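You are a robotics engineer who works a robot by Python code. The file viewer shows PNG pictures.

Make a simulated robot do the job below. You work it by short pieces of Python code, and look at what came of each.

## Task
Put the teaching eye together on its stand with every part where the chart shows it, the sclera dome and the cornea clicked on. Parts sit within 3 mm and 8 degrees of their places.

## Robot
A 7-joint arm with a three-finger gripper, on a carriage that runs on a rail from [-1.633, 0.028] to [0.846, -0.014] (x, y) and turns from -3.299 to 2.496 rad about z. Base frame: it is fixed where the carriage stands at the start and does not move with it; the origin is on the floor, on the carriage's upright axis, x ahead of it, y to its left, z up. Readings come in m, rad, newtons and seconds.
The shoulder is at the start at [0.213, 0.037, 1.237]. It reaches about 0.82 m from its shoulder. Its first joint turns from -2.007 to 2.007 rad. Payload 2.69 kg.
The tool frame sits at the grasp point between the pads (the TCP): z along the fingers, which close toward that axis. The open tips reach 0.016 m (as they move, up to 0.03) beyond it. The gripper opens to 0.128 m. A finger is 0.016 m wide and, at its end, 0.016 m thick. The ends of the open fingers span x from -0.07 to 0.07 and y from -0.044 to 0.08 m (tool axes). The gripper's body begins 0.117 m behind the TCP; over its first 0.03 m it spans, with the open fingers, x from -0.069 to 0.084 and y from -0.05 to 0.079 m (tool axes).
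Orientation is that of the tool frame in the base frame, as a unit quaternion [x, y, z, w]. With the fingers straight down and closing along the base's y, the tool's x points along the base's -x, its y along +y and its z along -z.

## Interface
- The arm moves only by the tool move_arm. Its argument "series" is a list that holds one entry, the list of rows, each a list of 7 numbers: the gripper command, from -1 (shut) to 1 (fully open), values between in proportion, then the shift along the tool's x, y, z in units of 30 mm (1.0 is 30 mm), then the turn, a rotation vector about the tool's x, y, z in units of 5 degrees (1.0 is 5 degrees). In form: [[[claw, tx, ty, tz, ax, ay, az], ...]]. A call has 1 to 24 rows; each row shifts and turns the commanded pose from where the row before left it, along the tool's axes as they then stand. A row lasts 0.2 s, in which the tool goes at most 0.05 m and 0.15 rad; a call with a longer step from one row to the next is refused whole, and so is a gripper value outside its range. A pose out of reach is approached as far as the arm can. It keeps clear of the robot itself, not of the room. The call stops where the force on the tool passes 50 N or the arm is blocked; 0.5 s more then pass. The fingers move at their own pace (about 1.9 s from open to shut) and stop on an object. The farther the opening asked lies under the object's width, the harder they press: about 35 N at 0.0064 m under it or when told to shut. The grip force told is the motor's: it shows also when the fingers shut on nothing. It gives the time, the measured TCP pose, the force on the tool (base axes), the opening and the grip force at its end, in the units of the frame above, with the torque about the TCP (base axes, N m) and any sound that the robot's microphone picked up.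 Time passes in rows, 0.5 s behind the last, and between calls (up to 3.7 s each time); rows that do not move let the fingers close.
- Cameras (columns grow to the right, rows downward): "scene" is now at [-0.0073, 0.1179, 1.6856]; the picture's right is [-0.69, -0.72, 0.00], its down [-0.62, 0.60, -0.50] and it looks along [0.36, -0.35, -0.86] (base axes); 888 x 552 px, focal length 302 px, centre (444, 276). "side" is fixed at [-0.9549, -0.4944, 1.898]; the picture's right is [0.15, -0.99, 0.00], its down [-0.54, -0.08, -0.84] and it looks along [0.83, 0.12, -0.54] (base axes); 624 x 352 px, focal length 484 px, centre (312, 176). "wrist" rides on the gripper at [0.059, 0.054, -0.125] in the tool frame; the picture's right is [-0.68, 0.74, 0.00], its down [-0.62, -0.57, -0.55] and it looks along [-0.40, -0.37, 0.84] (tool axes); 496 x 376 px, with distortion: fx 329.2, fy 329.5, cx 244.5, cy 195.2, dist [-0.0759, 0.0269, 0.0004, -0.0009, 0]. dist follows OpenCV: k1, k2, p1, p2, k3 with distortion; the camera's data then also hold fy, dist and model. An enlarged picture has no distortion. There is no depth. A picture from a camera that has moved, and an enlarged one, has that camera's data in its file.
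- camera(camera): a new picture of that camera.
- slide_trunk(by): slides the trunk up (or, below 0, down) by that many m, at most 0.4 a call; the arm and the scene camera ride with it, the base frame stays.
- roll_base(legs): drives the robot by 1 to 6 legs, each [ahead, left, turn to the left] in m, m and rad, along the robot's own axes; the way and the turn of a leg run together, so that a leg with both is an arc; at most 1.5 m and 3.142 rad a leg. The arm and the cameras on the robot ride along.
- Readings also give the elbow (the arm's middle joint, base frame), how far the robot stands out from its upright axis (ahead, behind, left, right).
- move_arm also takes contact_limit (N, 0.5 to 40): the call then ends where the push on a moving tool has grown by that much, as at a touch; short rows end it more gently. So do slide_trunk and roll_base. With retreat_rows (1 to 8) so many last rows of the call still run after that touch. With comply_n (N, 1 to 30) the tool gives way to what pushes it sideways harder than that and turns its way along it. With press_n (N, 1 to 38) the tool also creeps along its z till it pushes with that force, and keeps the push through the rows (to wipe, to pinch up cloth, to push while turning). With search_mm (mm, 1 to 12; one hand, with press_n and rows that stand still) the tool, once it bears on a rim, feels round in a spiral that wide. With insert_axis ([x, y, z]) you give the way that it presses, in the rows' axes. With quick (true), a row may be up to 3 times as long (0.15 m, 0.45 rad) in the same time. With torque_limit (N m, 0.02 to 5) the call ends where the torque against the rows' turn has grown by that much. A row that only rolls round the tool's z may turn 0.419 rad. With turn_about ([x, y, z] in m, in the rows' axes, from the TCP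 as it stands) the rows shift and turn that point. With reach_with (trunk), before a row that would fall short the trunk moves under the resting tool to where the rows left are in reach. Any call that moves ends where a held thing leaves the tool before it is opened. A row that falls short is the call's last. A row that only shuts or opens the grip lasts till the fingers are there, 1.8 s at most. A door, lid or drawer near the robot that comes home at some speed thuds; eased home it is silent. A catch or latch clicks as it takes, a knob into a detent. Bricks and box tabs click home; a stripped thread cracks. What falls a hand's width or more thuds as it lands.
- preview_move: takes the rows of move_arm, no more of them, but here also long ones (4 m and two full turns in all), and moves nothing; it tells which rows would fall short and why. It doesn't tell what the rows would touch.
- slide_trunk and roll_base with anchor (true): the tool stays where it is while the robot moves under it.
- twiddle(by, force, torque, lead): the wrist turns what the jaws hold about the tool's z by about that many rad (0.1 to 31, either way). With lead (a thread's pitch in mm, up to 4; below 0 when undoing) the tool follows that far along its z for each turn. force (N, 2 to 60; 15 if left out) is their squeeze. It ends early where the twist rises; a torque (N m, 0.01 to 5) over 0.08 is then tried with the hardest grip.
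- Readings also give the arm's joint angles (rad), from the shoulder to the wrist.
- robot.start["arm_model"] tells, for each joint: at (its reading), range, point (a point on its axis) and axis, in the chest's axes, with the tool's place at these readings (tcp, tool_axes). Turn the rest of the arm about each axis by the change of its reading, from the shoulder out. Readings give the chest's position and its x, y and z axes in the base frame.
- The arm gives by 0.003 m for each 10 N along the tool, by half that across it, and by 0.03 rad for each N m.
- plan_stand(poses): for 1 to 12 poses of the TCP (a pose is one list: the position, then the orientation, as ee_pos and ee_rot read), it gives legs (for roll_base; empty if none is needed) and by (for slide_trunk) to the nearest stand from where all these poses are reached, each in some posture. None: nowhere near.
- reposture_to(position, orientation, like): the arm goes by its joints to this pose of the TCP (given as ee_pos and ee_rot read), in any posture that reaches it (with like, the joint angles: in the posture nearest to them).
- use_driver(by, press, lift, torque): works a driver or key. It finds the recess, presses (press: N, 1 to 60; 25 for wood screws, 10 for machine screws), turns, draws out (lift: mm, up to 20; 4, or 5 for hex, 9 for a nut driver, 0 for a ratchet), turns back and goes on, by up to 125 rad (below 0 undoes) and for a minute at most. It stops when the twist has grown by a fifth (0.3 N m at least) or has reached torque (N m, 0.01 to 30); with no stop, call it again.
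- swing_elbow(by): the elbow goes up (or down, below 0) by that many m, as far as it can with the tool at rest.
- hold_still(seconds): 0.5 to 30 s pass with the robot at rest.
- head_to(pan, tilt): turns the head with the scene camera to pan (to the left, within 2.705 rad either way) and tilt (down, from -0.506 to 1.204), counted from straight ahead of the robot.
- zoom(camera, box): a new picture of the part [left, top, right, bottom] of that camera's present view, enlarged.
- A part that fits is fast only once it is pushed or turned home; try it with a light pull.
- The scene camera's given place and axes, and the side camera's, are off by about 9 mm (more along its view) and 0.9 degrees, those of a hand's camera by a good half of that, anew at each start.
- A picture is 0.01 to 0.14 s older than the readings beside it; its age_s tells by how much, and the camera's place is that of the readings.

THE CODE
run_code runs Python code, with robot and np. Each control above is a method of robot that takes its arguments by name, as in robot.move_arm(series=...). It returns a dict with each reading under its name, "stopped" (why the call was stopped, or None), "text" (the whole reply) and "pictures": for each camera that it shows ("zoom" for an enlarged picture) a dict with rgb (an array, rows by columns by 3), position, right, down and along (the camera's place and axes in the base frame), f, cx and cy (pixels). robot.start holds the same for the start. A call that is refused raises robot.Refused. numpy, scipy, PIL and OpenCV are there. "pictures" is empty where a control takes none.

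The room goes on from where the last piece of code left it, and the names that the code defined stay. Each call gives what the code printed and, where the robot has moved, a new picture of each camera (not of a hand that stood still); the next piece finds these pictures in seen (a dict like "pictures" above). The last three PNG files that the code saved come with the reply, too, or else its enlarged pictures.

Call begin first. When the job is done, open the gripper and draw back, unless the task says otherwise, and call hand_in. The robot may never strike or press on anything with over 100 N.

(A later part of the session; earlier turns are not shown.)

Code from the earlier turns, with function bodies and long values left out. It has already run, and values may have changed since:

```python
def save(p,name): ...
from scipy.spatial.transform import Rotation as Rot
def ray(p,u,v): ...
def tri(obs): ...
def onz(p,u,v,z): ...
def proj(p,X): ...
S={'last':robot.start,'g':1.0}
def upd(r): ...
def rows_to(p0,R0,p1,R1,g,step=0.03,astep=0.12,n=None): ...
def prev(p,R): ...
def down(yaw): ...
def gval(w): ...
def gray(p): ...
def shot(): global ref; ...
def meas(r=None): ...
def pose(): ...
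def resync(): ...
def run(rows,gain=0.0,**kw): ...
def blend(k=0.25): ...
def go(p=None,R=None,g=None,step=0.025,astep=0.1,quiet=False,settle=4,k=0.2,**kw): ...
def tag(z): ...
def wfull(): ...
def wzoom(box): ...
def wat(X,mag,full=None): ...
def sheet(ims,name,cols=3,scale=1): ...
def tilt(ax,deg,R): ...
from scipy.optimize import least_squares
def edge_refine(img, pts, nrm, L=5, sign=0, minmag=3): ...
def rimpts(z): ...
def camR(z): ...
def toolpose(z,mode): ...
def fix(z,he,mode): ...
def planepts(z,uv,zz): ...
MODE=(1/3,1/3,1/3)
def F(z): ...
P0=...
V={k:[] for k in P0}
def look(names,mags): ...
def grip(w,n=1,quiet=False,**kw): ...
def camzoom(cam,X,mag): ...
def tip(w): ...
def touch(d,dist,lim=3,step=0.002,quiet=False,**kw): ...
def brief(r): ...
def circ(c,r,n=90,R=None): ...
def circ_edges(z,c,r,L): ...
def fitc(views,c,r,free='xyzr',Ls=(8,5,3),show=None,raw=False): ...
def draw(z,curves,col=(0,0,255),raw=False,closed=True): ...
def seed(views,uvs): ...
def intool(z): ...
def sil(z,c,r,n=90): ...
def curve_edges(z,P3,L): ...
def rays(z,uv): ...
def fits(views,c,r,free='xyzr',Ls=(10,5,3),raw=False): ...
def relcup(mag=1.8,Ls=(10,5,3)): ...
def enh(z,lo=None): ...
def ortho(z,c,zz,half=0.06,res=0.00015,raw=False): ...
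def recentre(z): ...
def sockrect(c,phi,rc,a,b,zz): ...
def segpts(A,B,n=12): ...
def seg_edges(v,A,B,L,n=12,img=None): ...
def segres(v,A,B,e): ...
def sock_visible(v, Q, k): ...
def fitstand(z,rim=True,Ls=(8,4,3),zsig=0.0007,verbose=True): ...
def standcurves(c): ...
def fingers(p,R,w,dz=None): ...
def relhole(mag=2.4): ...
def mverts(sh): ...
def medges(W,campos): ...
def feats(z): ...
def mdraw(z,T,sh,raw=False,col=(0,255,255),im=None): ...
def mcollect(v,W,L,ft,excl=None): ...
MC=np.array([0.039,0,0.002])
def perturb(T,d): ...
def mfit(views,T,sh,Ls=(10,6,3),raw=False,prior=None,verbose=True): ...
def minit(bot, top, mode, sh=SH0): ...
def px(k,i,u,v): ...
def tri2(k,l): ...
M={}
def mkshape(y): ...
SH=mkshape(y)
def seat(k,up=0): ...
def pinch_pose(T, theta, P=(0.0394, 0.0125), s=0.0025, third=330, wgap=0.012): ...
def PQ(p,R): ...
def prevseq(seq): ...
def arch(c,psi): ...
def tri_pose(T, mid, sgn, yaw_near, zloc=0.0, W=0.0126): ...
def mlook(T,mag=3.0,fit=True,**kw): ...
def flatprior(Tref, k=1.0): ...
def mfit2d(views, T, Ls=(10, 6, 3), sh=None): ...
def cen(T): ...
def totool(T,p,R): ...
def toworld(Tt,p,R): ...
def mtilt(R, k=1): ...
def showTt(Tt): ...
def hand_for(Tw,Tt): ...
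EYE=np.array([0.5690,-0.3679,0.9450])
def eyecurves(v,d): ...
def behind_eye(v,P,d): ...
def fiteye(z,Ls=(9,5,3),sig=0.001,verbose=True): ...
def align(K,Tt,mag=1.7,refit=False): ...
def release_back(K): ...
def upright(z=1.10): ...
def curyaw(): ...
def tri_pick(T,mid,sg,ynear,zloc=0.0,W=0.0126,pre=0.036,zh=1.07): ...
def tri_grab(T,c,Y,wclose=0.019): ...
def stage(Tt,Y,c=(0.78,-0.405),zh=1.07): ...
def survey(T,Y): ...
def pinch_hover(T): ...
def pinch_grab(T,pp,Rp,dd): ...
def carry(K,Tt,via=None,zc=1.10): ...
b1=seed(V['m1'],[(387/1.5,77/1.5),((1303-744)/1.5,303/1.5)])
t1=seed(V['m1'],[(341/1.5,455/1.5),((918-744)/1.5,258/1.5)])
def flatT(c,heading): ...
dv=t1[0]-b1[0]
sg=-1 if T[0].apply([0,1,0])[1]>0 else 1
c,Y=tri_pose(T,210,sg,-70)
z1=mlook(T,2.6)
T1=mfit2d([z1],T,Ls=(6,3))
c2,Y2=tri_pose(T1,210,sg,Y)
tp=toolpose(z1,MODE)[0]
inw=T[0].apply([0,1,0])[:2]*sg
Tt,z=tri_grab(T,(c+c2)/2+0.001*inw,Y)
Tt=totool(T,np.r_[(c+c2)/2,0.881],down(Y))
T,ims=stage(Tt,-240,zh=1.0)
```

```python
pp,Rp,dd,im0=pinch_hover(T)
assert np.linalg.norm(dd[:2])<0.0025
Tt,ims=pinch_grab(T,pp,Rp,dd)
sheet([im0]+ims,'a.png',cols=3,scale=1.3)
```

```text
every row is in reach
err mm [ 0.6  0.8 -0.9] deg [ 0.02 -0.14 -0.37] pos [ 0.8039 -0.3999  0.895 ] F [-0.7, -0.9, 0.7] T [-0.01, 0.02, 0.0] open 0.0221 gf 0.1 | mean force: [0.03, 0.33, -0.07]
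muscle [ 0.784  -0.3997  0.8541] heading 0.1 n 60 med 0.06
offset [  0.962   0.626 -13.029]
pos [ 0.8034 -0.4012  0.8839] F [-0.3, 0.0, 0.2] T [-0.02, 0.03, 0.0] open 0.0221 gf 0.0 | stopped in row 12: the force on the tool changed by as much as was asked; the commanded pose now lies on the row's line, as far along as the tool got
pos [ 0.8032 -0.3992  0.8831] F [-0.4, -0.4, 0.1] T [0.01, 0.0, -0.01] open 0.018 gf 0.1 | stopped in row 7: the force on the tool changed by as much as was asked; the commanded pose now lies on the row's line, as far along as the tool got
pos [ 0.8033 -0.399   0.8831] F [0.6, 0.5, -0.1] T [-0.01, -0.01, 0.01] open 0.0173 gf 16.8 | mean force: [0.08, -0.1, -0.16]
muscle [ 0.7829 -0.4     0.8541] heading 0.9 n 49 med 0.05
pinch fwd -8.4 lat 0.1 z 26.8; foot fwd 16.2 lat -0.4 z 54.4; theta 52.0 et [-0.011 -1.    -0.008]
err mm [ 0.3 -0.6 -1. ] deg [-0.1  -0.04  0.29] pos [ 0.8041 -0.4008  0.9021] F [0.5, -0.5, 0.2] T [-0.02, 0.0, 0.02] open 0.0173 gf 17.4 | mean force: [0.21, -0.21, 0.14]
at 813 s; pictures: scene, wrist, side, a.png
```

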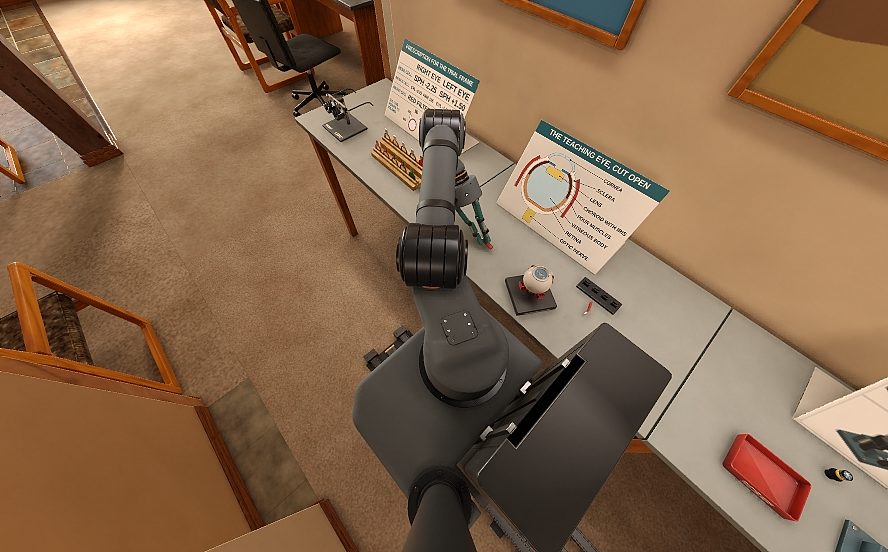

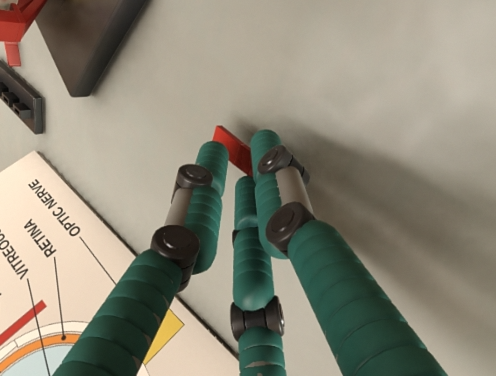

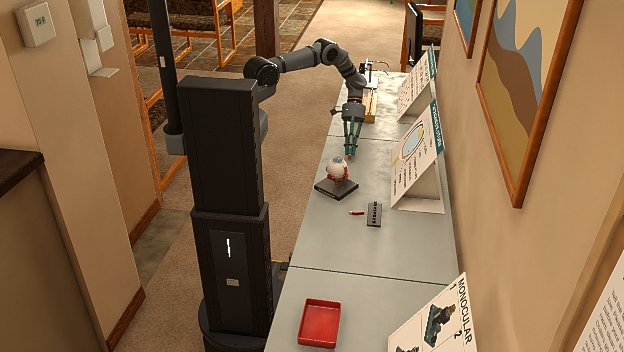

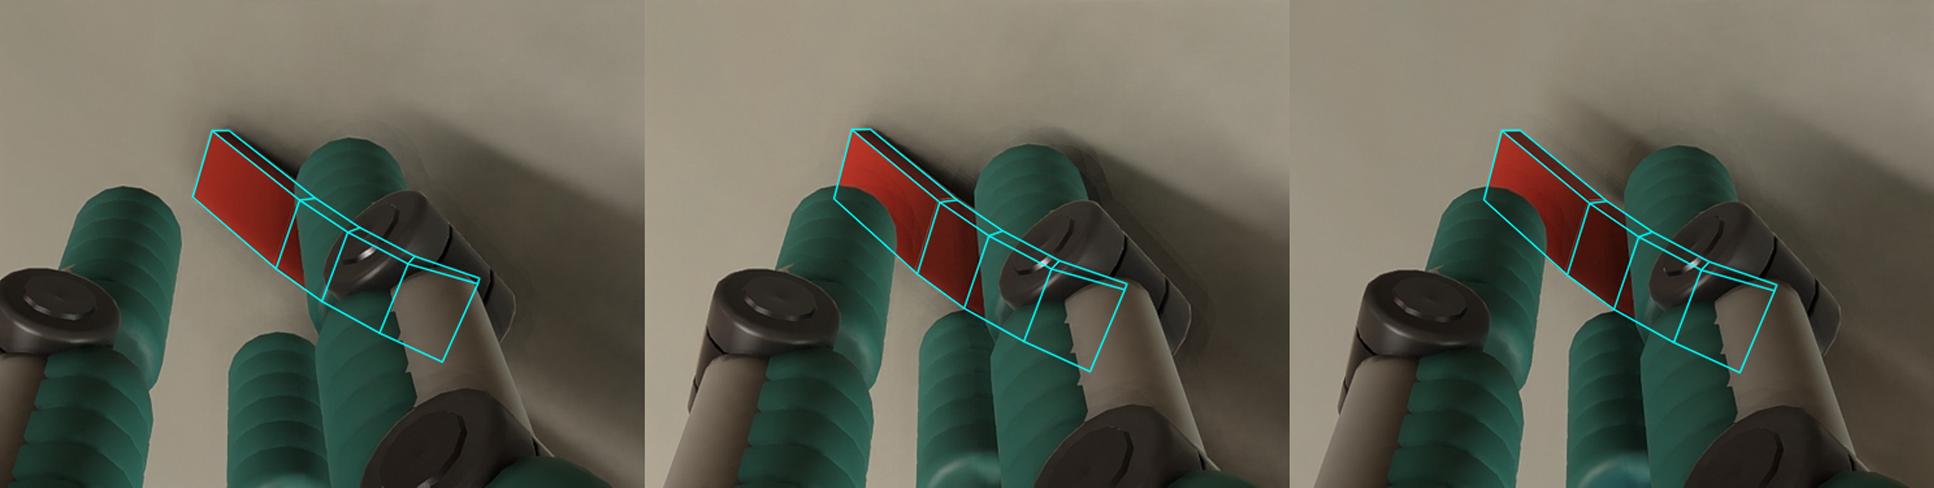

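```python
p,R=pose(); go([p[0],p[1],1.08],R,step=0.015,quiet=True); go([p[0],p[1],1.08],mtilt(R),quiet=True,astep=0.08)
def pv(K,via=None,zc=1.10):
    ph,Rh=hand_for(seat(K,0.034),Tt); p,R=pose(); seq=[]
    if via is not None: seq.append((np.r_[(p[:2]+ph[:2])/2,zc],down(via),4))
    seq+=[(np.r_[ph[:2],zc],mtilt(Rh),5),(np.r_[ph[:2],zc],Rh,6),(ph,Rh,4),(ph-[0,0,0.034],Rh,3)]
    return prevseq(seq)
print(pv(1)); print(pv(0,-90))
print(S['last']['text'])
AM=robot.start['arm_model']
def fk(q,chest):
    Rm=Rot.identity(); t=np.zeros(3); pts=[]
    for a,pt,ax,qi in zip(AM['at'],AM['point'],AM['axis'],q):
        pt=np.array(pt); pts.append(Rm.apply(pt)+t+chest); Rj=Rot.from_rotvec(np.array(ax)*(qi-a))
        t=t+Rm.apply(pt-Rj.apply(pt)); Rm=Rm*Rj
    return Rm.apply(AM['tcp'])+t+chest, Rm*Rot.from_matrix(np.array(AM['tool_axes']).T), np.array(pts)
print(fk(S['last']['joint angles'],np.array(S['last']['chest position']))[0])
lo,hi=np.array(AM['range']).T
def ik(p,R,chest,q0,wq=0.01):
    def res(q):
        a,b,_=fk(q,chest); return np.r_[(a-p)*10,(b*R.inv()).as_rotvec()*2,(q-q0)*wq]
    s=least_squares(res,np.clip(q0,lo+1e-3,hi-1e-3),bounds=(lo,hi)); return s.x,np.linalg.norm(s.fun[:6])
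for K_ in (0,1):
    ph,Rh=hand_for(seat(K_,0.01),Tt)
    for bx in (-0.1,0.0,0.1,0.2,0.3,0.465,0.6,0.75):
        chest=np.array([bx,-0.017*bx,1.257]); q,_=ik(np.r_[ph[:2],1.1],mtilt(Rh),chest,np.array([0.6,0.3,0.6,1.5,-0.4,1.2,0.0 if K_==1 else 1.5]))
        for k in np.linspace(0,1,6): q,err=ik(np.r_[ph[:2],1.1],mtilt(Rh,1-k),chest,q)
        q,err=ik(ph,Rh,chest,q); print(K_,bx,q.round(2),round(err,3))
```

```text
every row is in reach
would fall short: row 19, 20, 21, 22 (row 19: joint 2, 7 at its end (1 is at the shoulder); short by 0.01 m and 0.0 rad; another posture of the arm reaches the last pose; with reach_with the robot looks for a place from which the rows are in reach)
time_s: 818.6
ee_pos: [0.8047, -0.4015, 1.0788]
ee_rot: [0.259, 0.966, 0.0, -0.002]
ft_force: [0.1, -0.6, -0.1]
mean force: [0.16, -0.15, -0.15]
wrist_torque: [0.03, 0.02, -0.02]
opening: 0.0173
gripper_force: 16.3
joint angles: [0.429, 0.752, 0.48, 1.854, -0.257, 0.944, -0.897]
elbow: [0.7337, -0.222, 1.4937]
joints allow a turn about the tool's z of: [4.014, -2.269]
trunk travel left (down, up): [-0.872, 0.118]
robot x, y, heading: [0.4648, -0.0088, 0.01]
stands out: [0.594, 2.311, 0.231, 0.464]
chest position: [0.4656, -0.0083, 1.2553]
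chest axes: [[1.0, 0.0063, 0.0001], [-0.0063, 1.0, -0.0001], [-0.0001, 0.0001, 1.0]]
head pan, tilt: [-0.766, 1.045]
[ 0.8023 -0.4034  1.0781]
0 -0.1 [ 0.23 -0.    1.53  0.27 -1.15  1.69  2.01] 0.438
0 0.0 [ 0.23  0.04  1.29  0.85 -1.11  1.53  2.25] 0.0
0 0.1 [ 0.12  0.25  0.98  1.62 -1.16  1.06  2.71] 0.0
0 0.2 [-0.2   0.81  0.87  1.98 -1.46  0.82  3.  ] 0.0
0 0.3 [-0.71  1.6   0.87  1.98 -1.68  0.73  3.  ] 0.0
0 0.465 [-1.13  2.36  0.84  2.02 -1.94  0.62  3.  ] 0.097
0 0.6 [-0.14  2.3   0.77  2.55  2.86  0.98 -2.86] 0.0
0 0.75 [ 0.56  2.29  0.78  2.38  2.23  0.78 -2.81] 0.0
1 -0.1 [ 0.5   0.05  0.83  2.09  0.15 -0.52  0.67] 0.0
1 0.0 [-0.79  1.85  0.98  1.63  1.72  0.35 -1.77] 0.0
1 0.1 [ 1.48 -1.    0.78  2.57  2.86  1.02 -2.8 ] 0.117
1 0.2 [-0.13  1.87  0.78  2.36  1.76  0.77 -2.79] 0.0
1 0.3 [ 0.14  2.02  0.78  2.38  1.36  0.77 -2.82] 0.0
1 0.465 [ 1.05  1.69  0.77  2.41  0.81  0.75 -2.84] 0.0
1 0.6 [ 1.7   1.17  0.79  2.28  0.56  0.83 -2.74] 0.0
1 0.75 [ 1.9   1.04  0.96  1.69  0.16  1.25 -2.56] 0.0
at 819 s; pictures: scene, wrist, side
```

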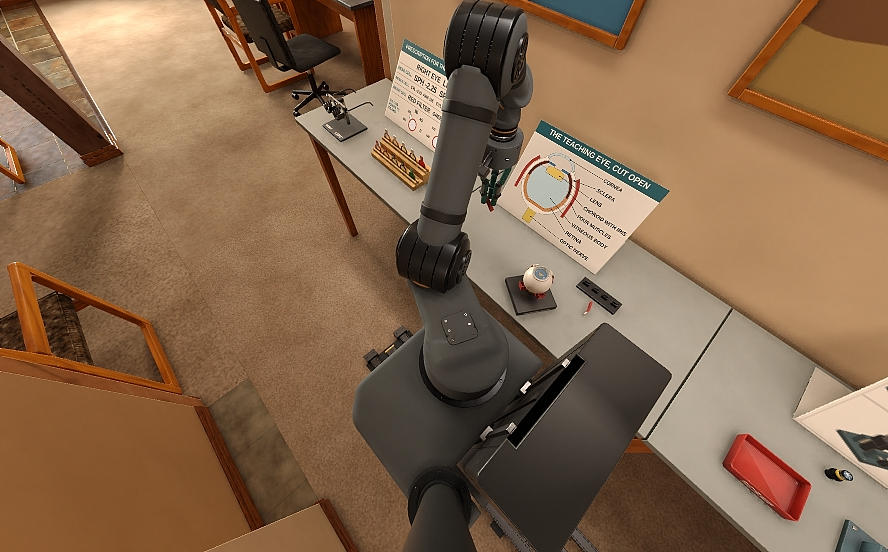

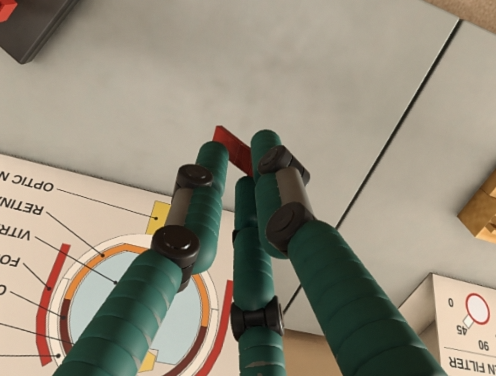

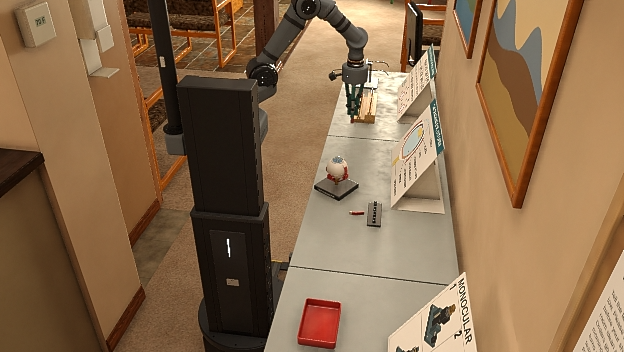

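```python
sc0=robot.start['pictures']['scene']; sd0=robot.start['pictures']['side']
print(tri([(sc0,604,324),(sd0,205,152)]),tri([(sc0,669,372),(sd0,195,174)]))
go([0.56,-0.40,1.10],down(-63),quiet=True,astep=0.08)
r=upd(robot.roll_base(legs=[[0.18,-0.005,0]])); r=upd(robot.hold_still(seconds=1)); resync(); brief(r); print(r['robot x, y, heading'],r['joint angles'])
print(pv(1))
```

```text
(array([-0.0453, -0.1112,  1.3444]), [0.0001, 0.0001]) (array([-0.1276, -0.1171,  1.3379]), [0.0005, 0.0005])
pos [ 0.7396 -0.4023  1.0996] F [0.5, 0.8, -0.6] T [-0.01, -0.01, 0.0] open 0.0173 gf 16.1 | mean force: [-0.26, 0.03, -0.19]
[0.6455, -0.0102, 0.002] [0.735, 1.119, 0.274, 2.094, -0.246, 0.902, -0.983]
every row is in reach
at 825 s; pictures: scene, wrist, side
```

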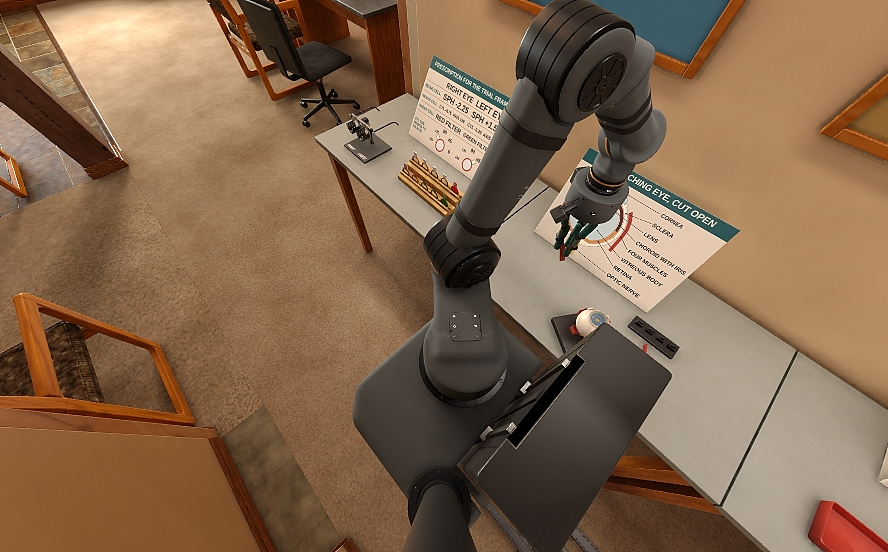

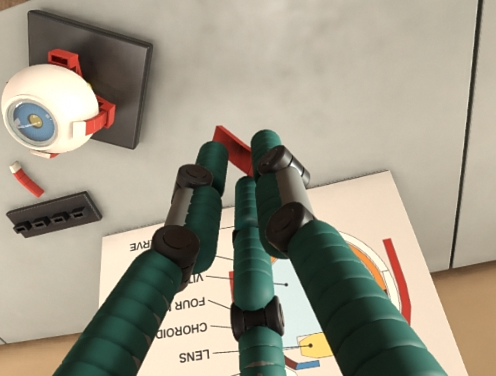

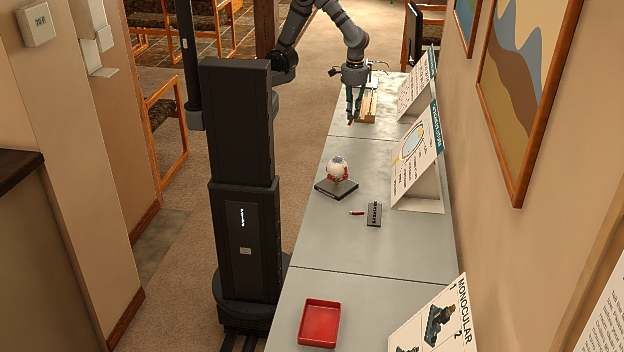

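```python
K=1
def carry2(K,Tt,via=None,zc=1.10):
    ph,Rh=hand_for(seat(K,0.034),Tt); p,R=pose(); seq=[]
    if via is not None: seq.append((np.r_[(p[:2]+ph[:2])/2,zc],down(via)))
    seq+=[(np.r_[ph[:2],zc],mtilt(Rh)),(np.r_[ph[:2],zc],Rh)]
    for p_,R_ in seq:
        r=go(p_,R_,quiet=True,astep=0.06,step=0.02); assert not r['stopped'] and np.linalg.norm(np.array(r['ee_pos'])-p_)<0.008
    go(ph+[0,0,0.025],Rh,step=0.008,quiet=True,k=0.4)
    r=go(ph,Rh,step=0.005,contact_limit=4); print(r['joint angles'])
carry2(K,Tt)
z1,im1,dw,e=align(K,Tt)
sheet([im1,camzoom('side',EYE,6)],'a.png',cols=2,scale=1.55)
```

```text
err mm [ 0.6 -0.8 -1.5] deg [-0.03 -0.01  0.12] pos [ 0.517  -0.3348  1.0059] F [0.3, -0.3, -0.7] T [-0.04, 0.02, -0.01] open 0.0173 gf 16.5 | mean force: [0.1, -0.1, -0.16]
[1.531, 1.398, 0.799, 1.96, 0.246, 1.134, -2.581]
eye shift mm [0.2 0.3 0. ] sphere pts 56 sock [(0, 3, 14), (1, 1, 14)] med 0.12
foot vs socket mouth: radial -0.5 tang 0.7 up 20.2 mm; turn [0.  0.  0.1]
at 836 s; pictures: scene, wrist, side, a.png
```

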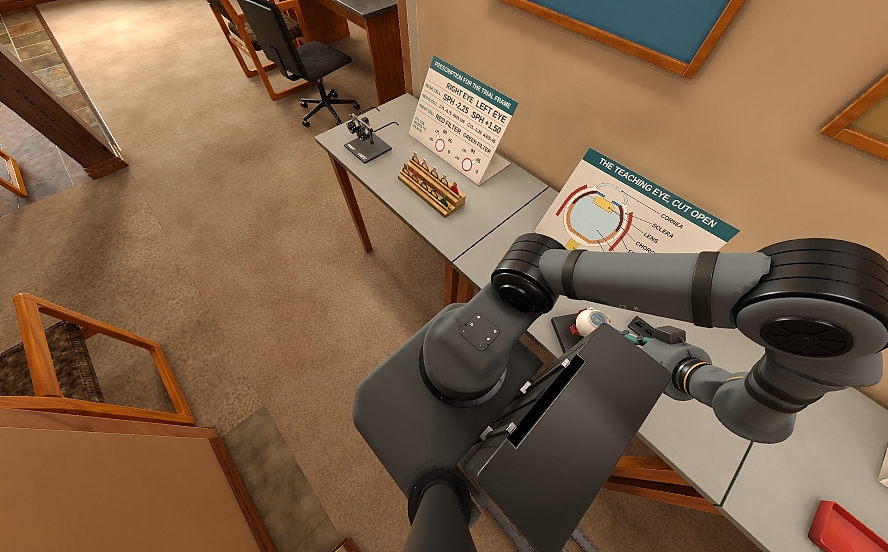

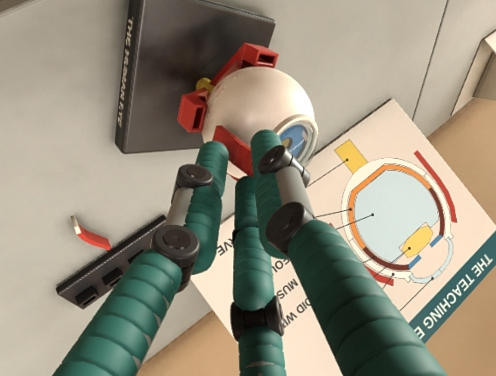

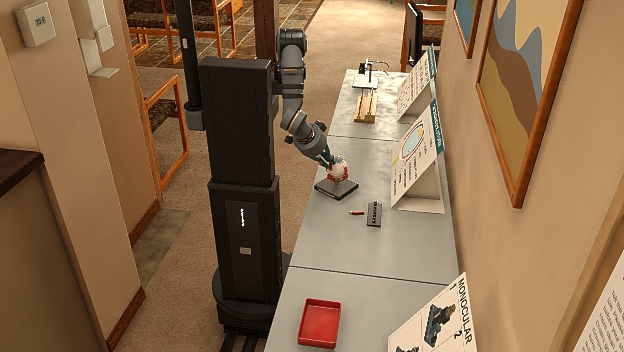

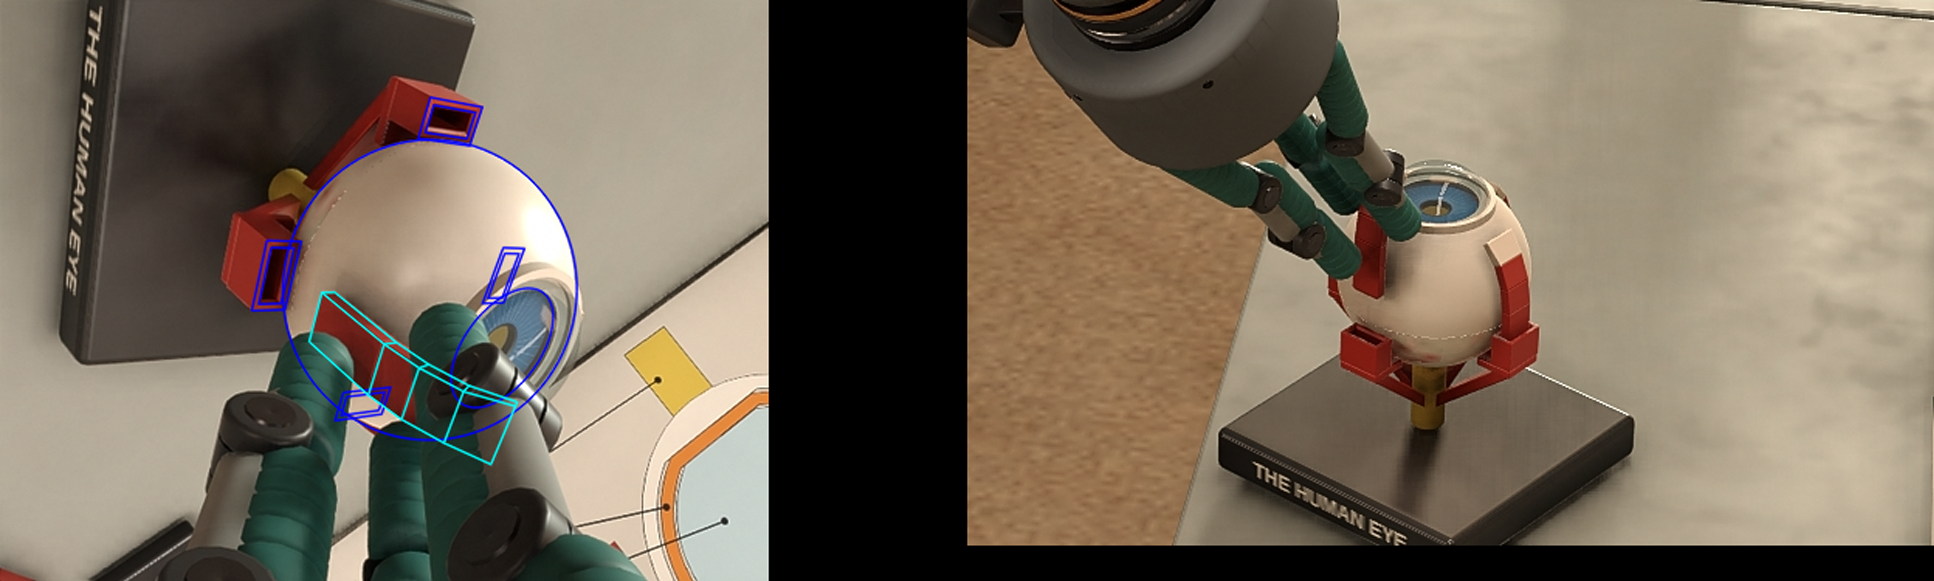

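```python
def insert(K,Tt,dw):
    p,R=pose(); go(p-dw*0.6+[0,0,-0.010],R,step=0.003,k=0,contact_limit=2.5,quiet=True)
    z1,im1,dw,e=align(K,Tt)
    p,R=pose(); go(p-dw*0.5+[0,0,-(e[2]-0.003)],R,step=0.002,k=0,contact_limit=2.5,quiet=True)
    z2,im2,dw,e=align(K,Tt)
    for it in range(3):
        if np.linalg.norm(dw)<0.0008: break
        p,R=pose(); go(p-dw*0.45,R,step=0.001,k=0,quiet=True)
        z2,im2,dw,e=align(K,Tt)
    p,R=pose(); go(p-dw*0.3,R,step=0.001,k=0,quiet=True,settle=1)
    r=touch([0,0,-1],e[2]+0.0095,2.5,0.0006)
    z3,im3,dw,e=align(K,Tt)
    z4=wat(EYE+seat(K)[0].apply([0.0418,0,-0.008]),5)
    return [im2,im3,z4],dw,e
ims,dw,e=insert(K,Tt,dw)
sheet(ims,'a.png',cols=3,scale=1.3)
```

```text
eye shift mm [ 0.1 -0.   0.3] sphere pts 48 sock [(0, 3, 14), (1, 1, 8)] med 0.1
foot vs socket mouth: radial 1.1 tang 0.2 up 10.8 mm; turn [0.1 0.  0. ]
eye shift mm [ 0.3 -0.5  0.5] sphere pts 52 sock [(0, 3, 14)] med 0.11
foot vs socket mouth: radial 1.1 tang -0.2 up 3.0 mm; turn [0. 0. 0.]
eye shift mm [ 0.5 -0.2  0.2] sphere pts 48 sock [(0, 3, 14)] med 0.07
foot vs socket mouth: radial 0.5 tang -0.1 up 3.5 mm; turn [0.1 0.1 0. ]
pos [ 0.5164 -0.3353  0.9765] F [-0.2, -0.6, -1.2] T [-0.02, -0.02, 0.03] open 0.0173 gf 16.4 | stopped in row 22: the force on the tool changed by as much as was asked; the commanded pose now lies on the row's line, as far along as the tool got
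eye shift mm [0.2 0.1 0.1] sphere pts 51 sock [(0, 3, 14)] med 0.1
foot vs socket mouth: radial -1.2 tang 0.6 up -9.9 mm; turn [ 0. -0. -0.]
at 847 s; pictures: scene, wrist, side, a.png
```

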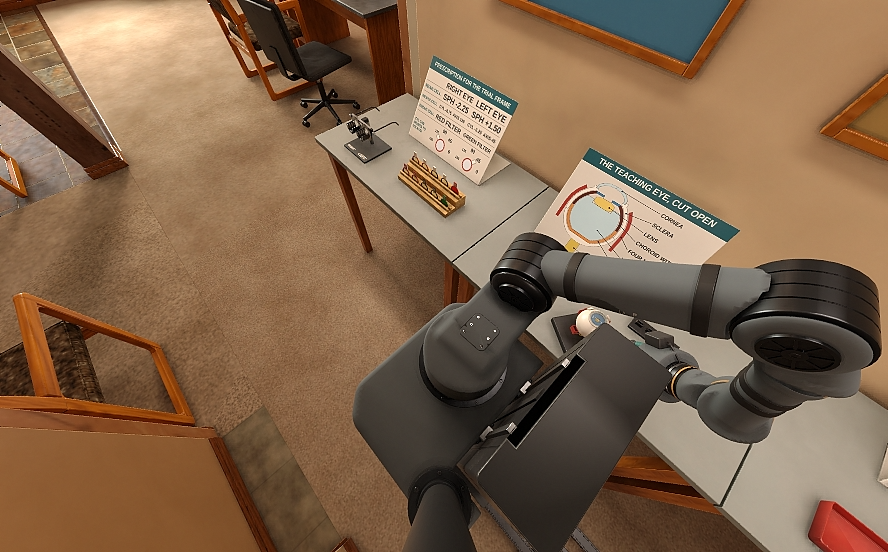

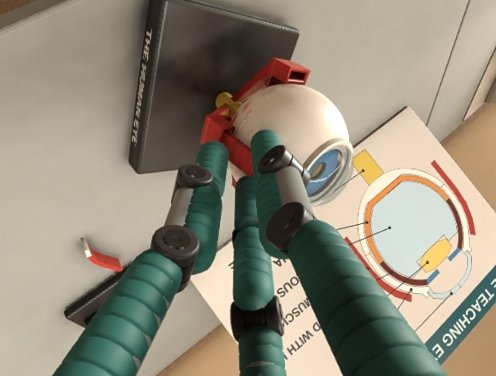

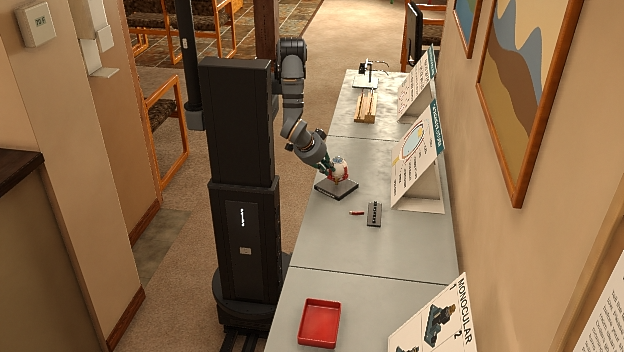

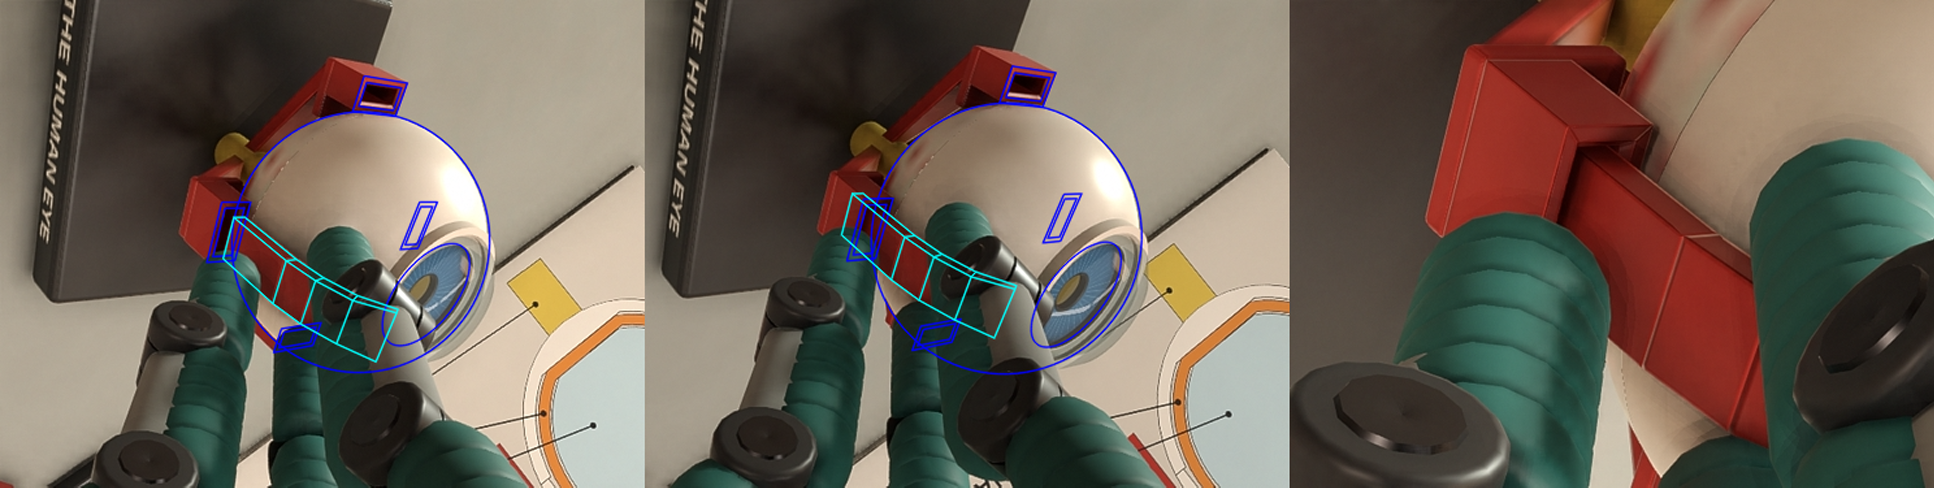

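```python
za,zb,T0=release_back(K)
sheet([za,mdraw(zb,T0,SH),camzoom('side',EYE,9)],'a.png',cols=2,scale=1.5)
```

```text
pos [ 0.5163 -0.3352  0.9765] F [-0.9, -0.4, 0.3] T [0.02, -0.01, 0.03] open 0.0223 gf 0.0 | mean force: [-0.25, -0.02, -0.04]
eye shift mm [ 0.9  0.2 -0.6] sphere pts 81 sock [(0, 3, 14), (1, 1, 14)] med 0.11
at 855 s; pictures: scene, wrist, side, a.png
```

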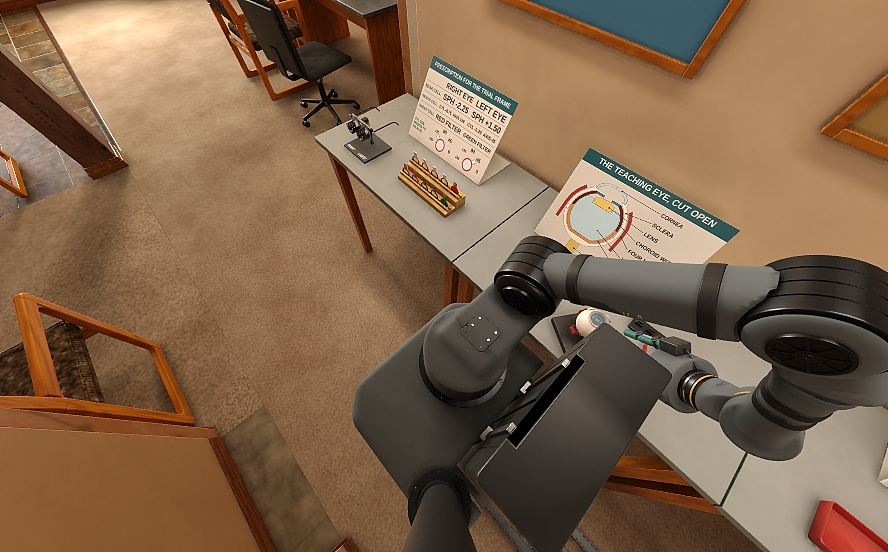

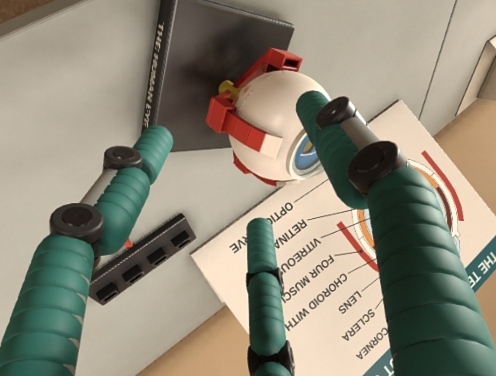

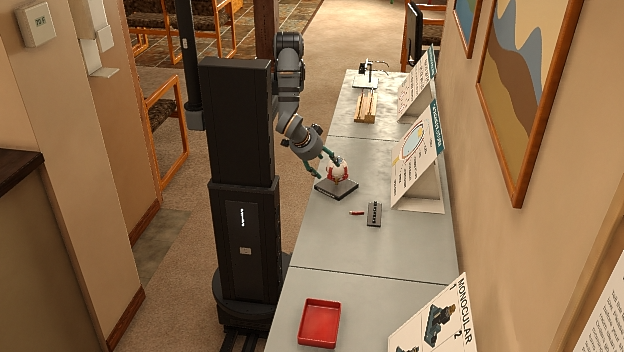

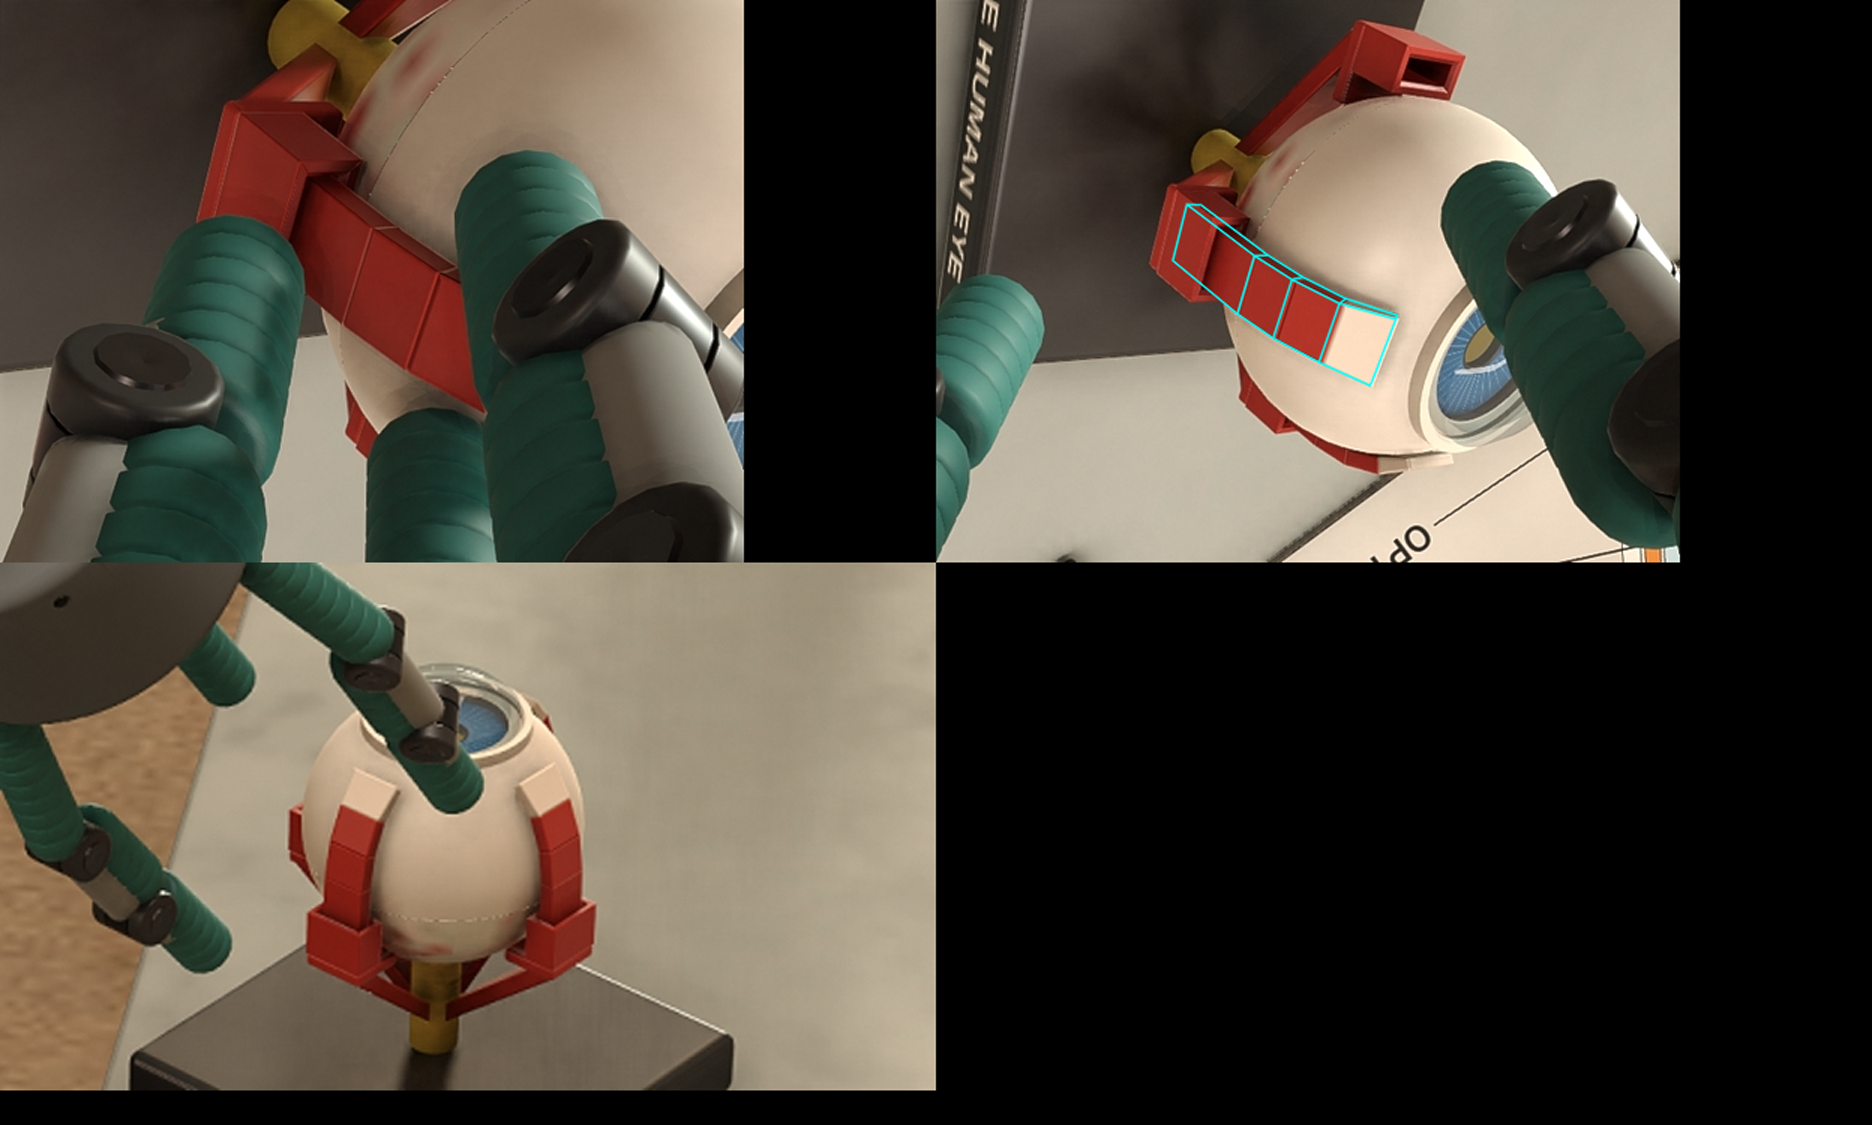

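```python
upright(1.12)
go([0.74,-0.40,1.12],down(-63),quiet=True,astep=0.08)
r=upd(robot.roll_base(legs=[[-0.55,0.0094,0]])); r=upd(robot.hold_still(seconds=1)); resync(); brief(r); print(r['robot x, y, heading'],r['joint angles'])
V['m4']=[]; P0['m4']=[0.4176,-0.4556,0.856]
grip(0.09,2,quiet=True)
for yaw in (-63,0,-130):
    t=prev([0.41,-0.45,0.96],down(yaw)); print(t)
    if yaw==-63: go([0.40,-0.44,1.08],down(yaw),quiet=True)
    go([0.41,-0.45,0.96],down(yaw),quiet=True,step=0.015)
    look(['m4'],[3.2])
T4=(M['m4'][0],M['m4'][1]+np.array([0.4176,-0.4556,0.8566])-cen(M['m4']))
T4=mfit(V['m4'],T4,SH); print((T4[0].apply(mverts(SH))+T4[1])[:,2].min())
sheet([mdraw(v,T4,SH) for v in V['m4']],'a.png',cols=3,scale=1.3)
```

```text
pos [ 0.1826 -0.3884  1.1197] F [1.1, 0.2, -0.3] T [0.0, 0.01, 0.0] open 0.075 gf 0.0 | mean force: [0.11, 0.09, 0.25]
[0.0821, -0.0037, 0.019] [0.735, 1.126, 0.225, 2.066, -0.26, 0.99, -1.023]
every row is in reach
every row is in reach
every row is in reach
muscle centre [ 0.419  -0.4563  0.8571] er [-0.935 -0.335 -0.114] ez [-0.334  0.942 -0.026] n 216 med 0.09
0.8501822067854135
at 883 s; pictures: scene, wrist, side, a.png
```

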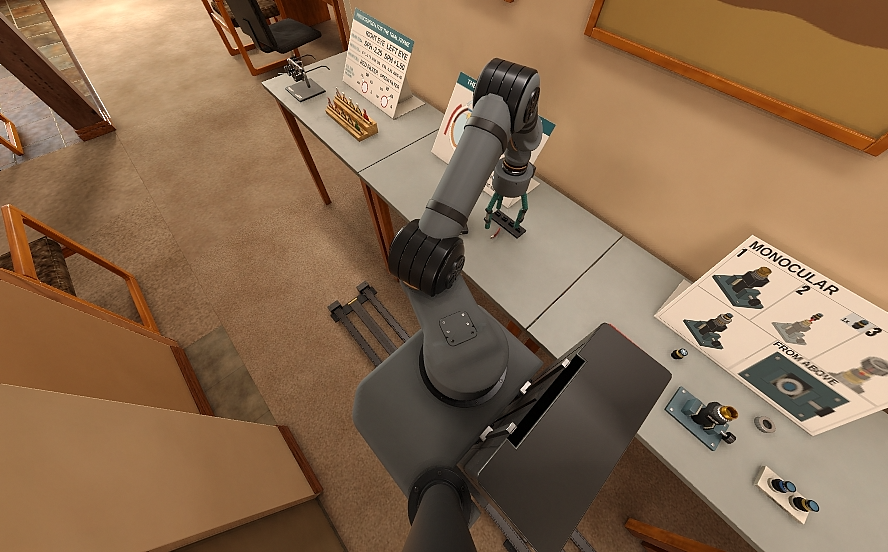

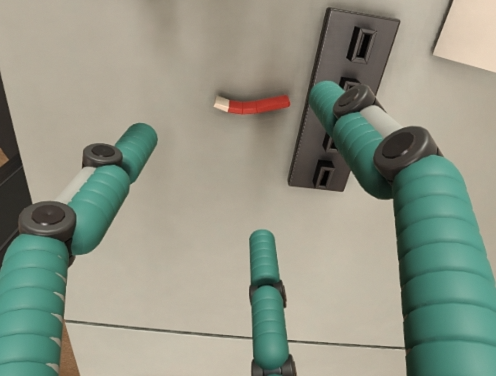

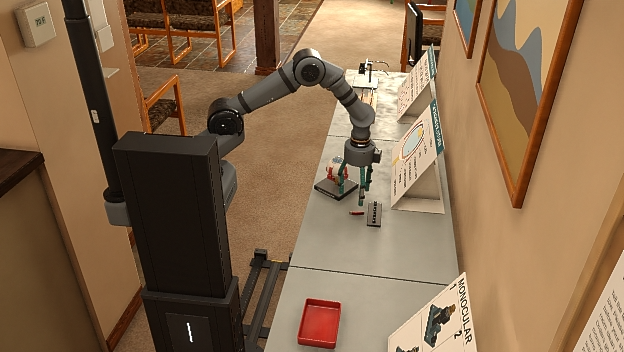

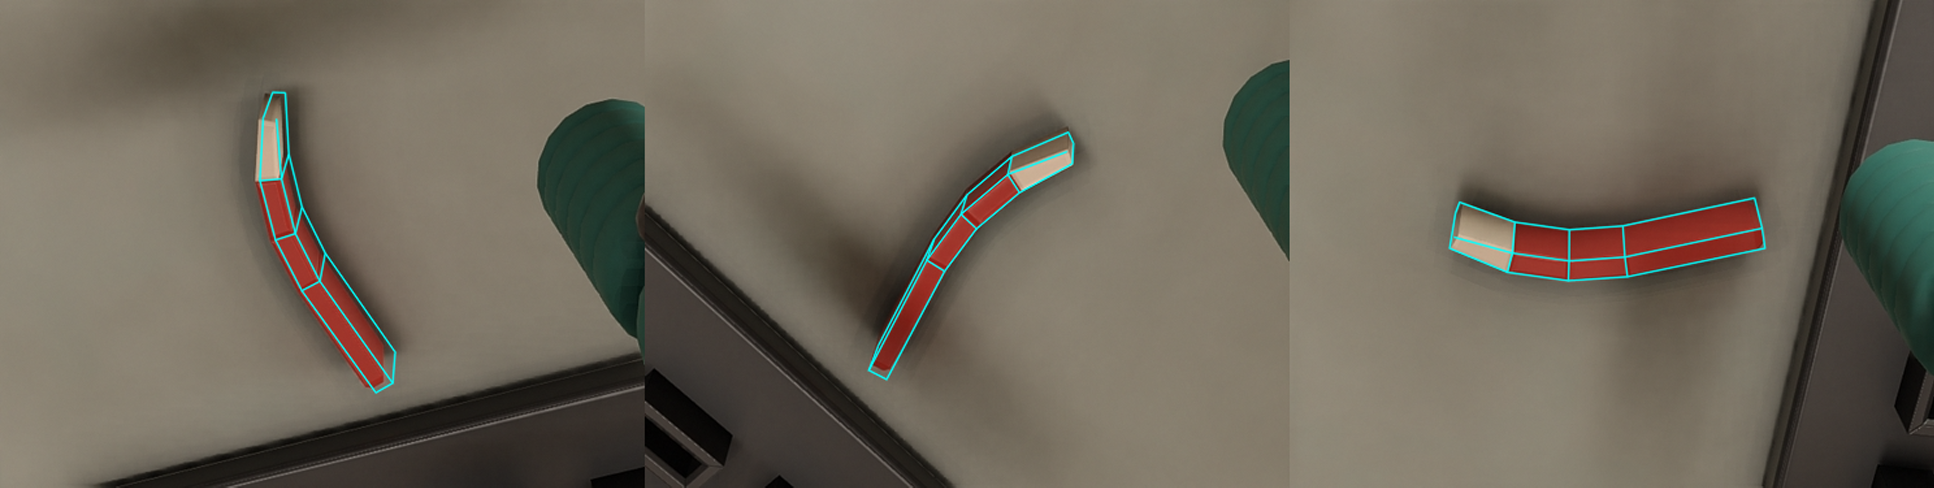

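```python
import inspect
print(T4, SH, MC)
print(pose())
```

```text
(Rotation.from_matrix(array([[-0.9353, -0.1166, -0.334 ],
                            [-0.3347, -0.0138,  0.9422],
                            [-0.1145,  0.9931, -0.0261]])), array([ 0.4561, -0.4451,  0.8617])) {'r': array([41.8   , 41.8   , 40.3359, 36.6224, 30.5127]), 'z': array([-24.4   ,  -0.5   ,   9.3852,  18.9622,  27.5461]), 'h': array([1.85, 1.85, 1.85, 1.85, 1.1 ]), 'w': array([6.3, 6.3, 6.3, 6.3, 7.2])} [0.039 0.    0.002]
(array([ 0.4102, -0.4501,  0.9599]), Rotation.from_matrix(array([[ 0.643 ,  0.7658, -0.0002],
                            [ 0.7658, -0.643 ,  0.0004],
                            [ 0.0002, -0.0004, -1.    ]])))
at 883 s; pictures: none, as the robot has not moved
```

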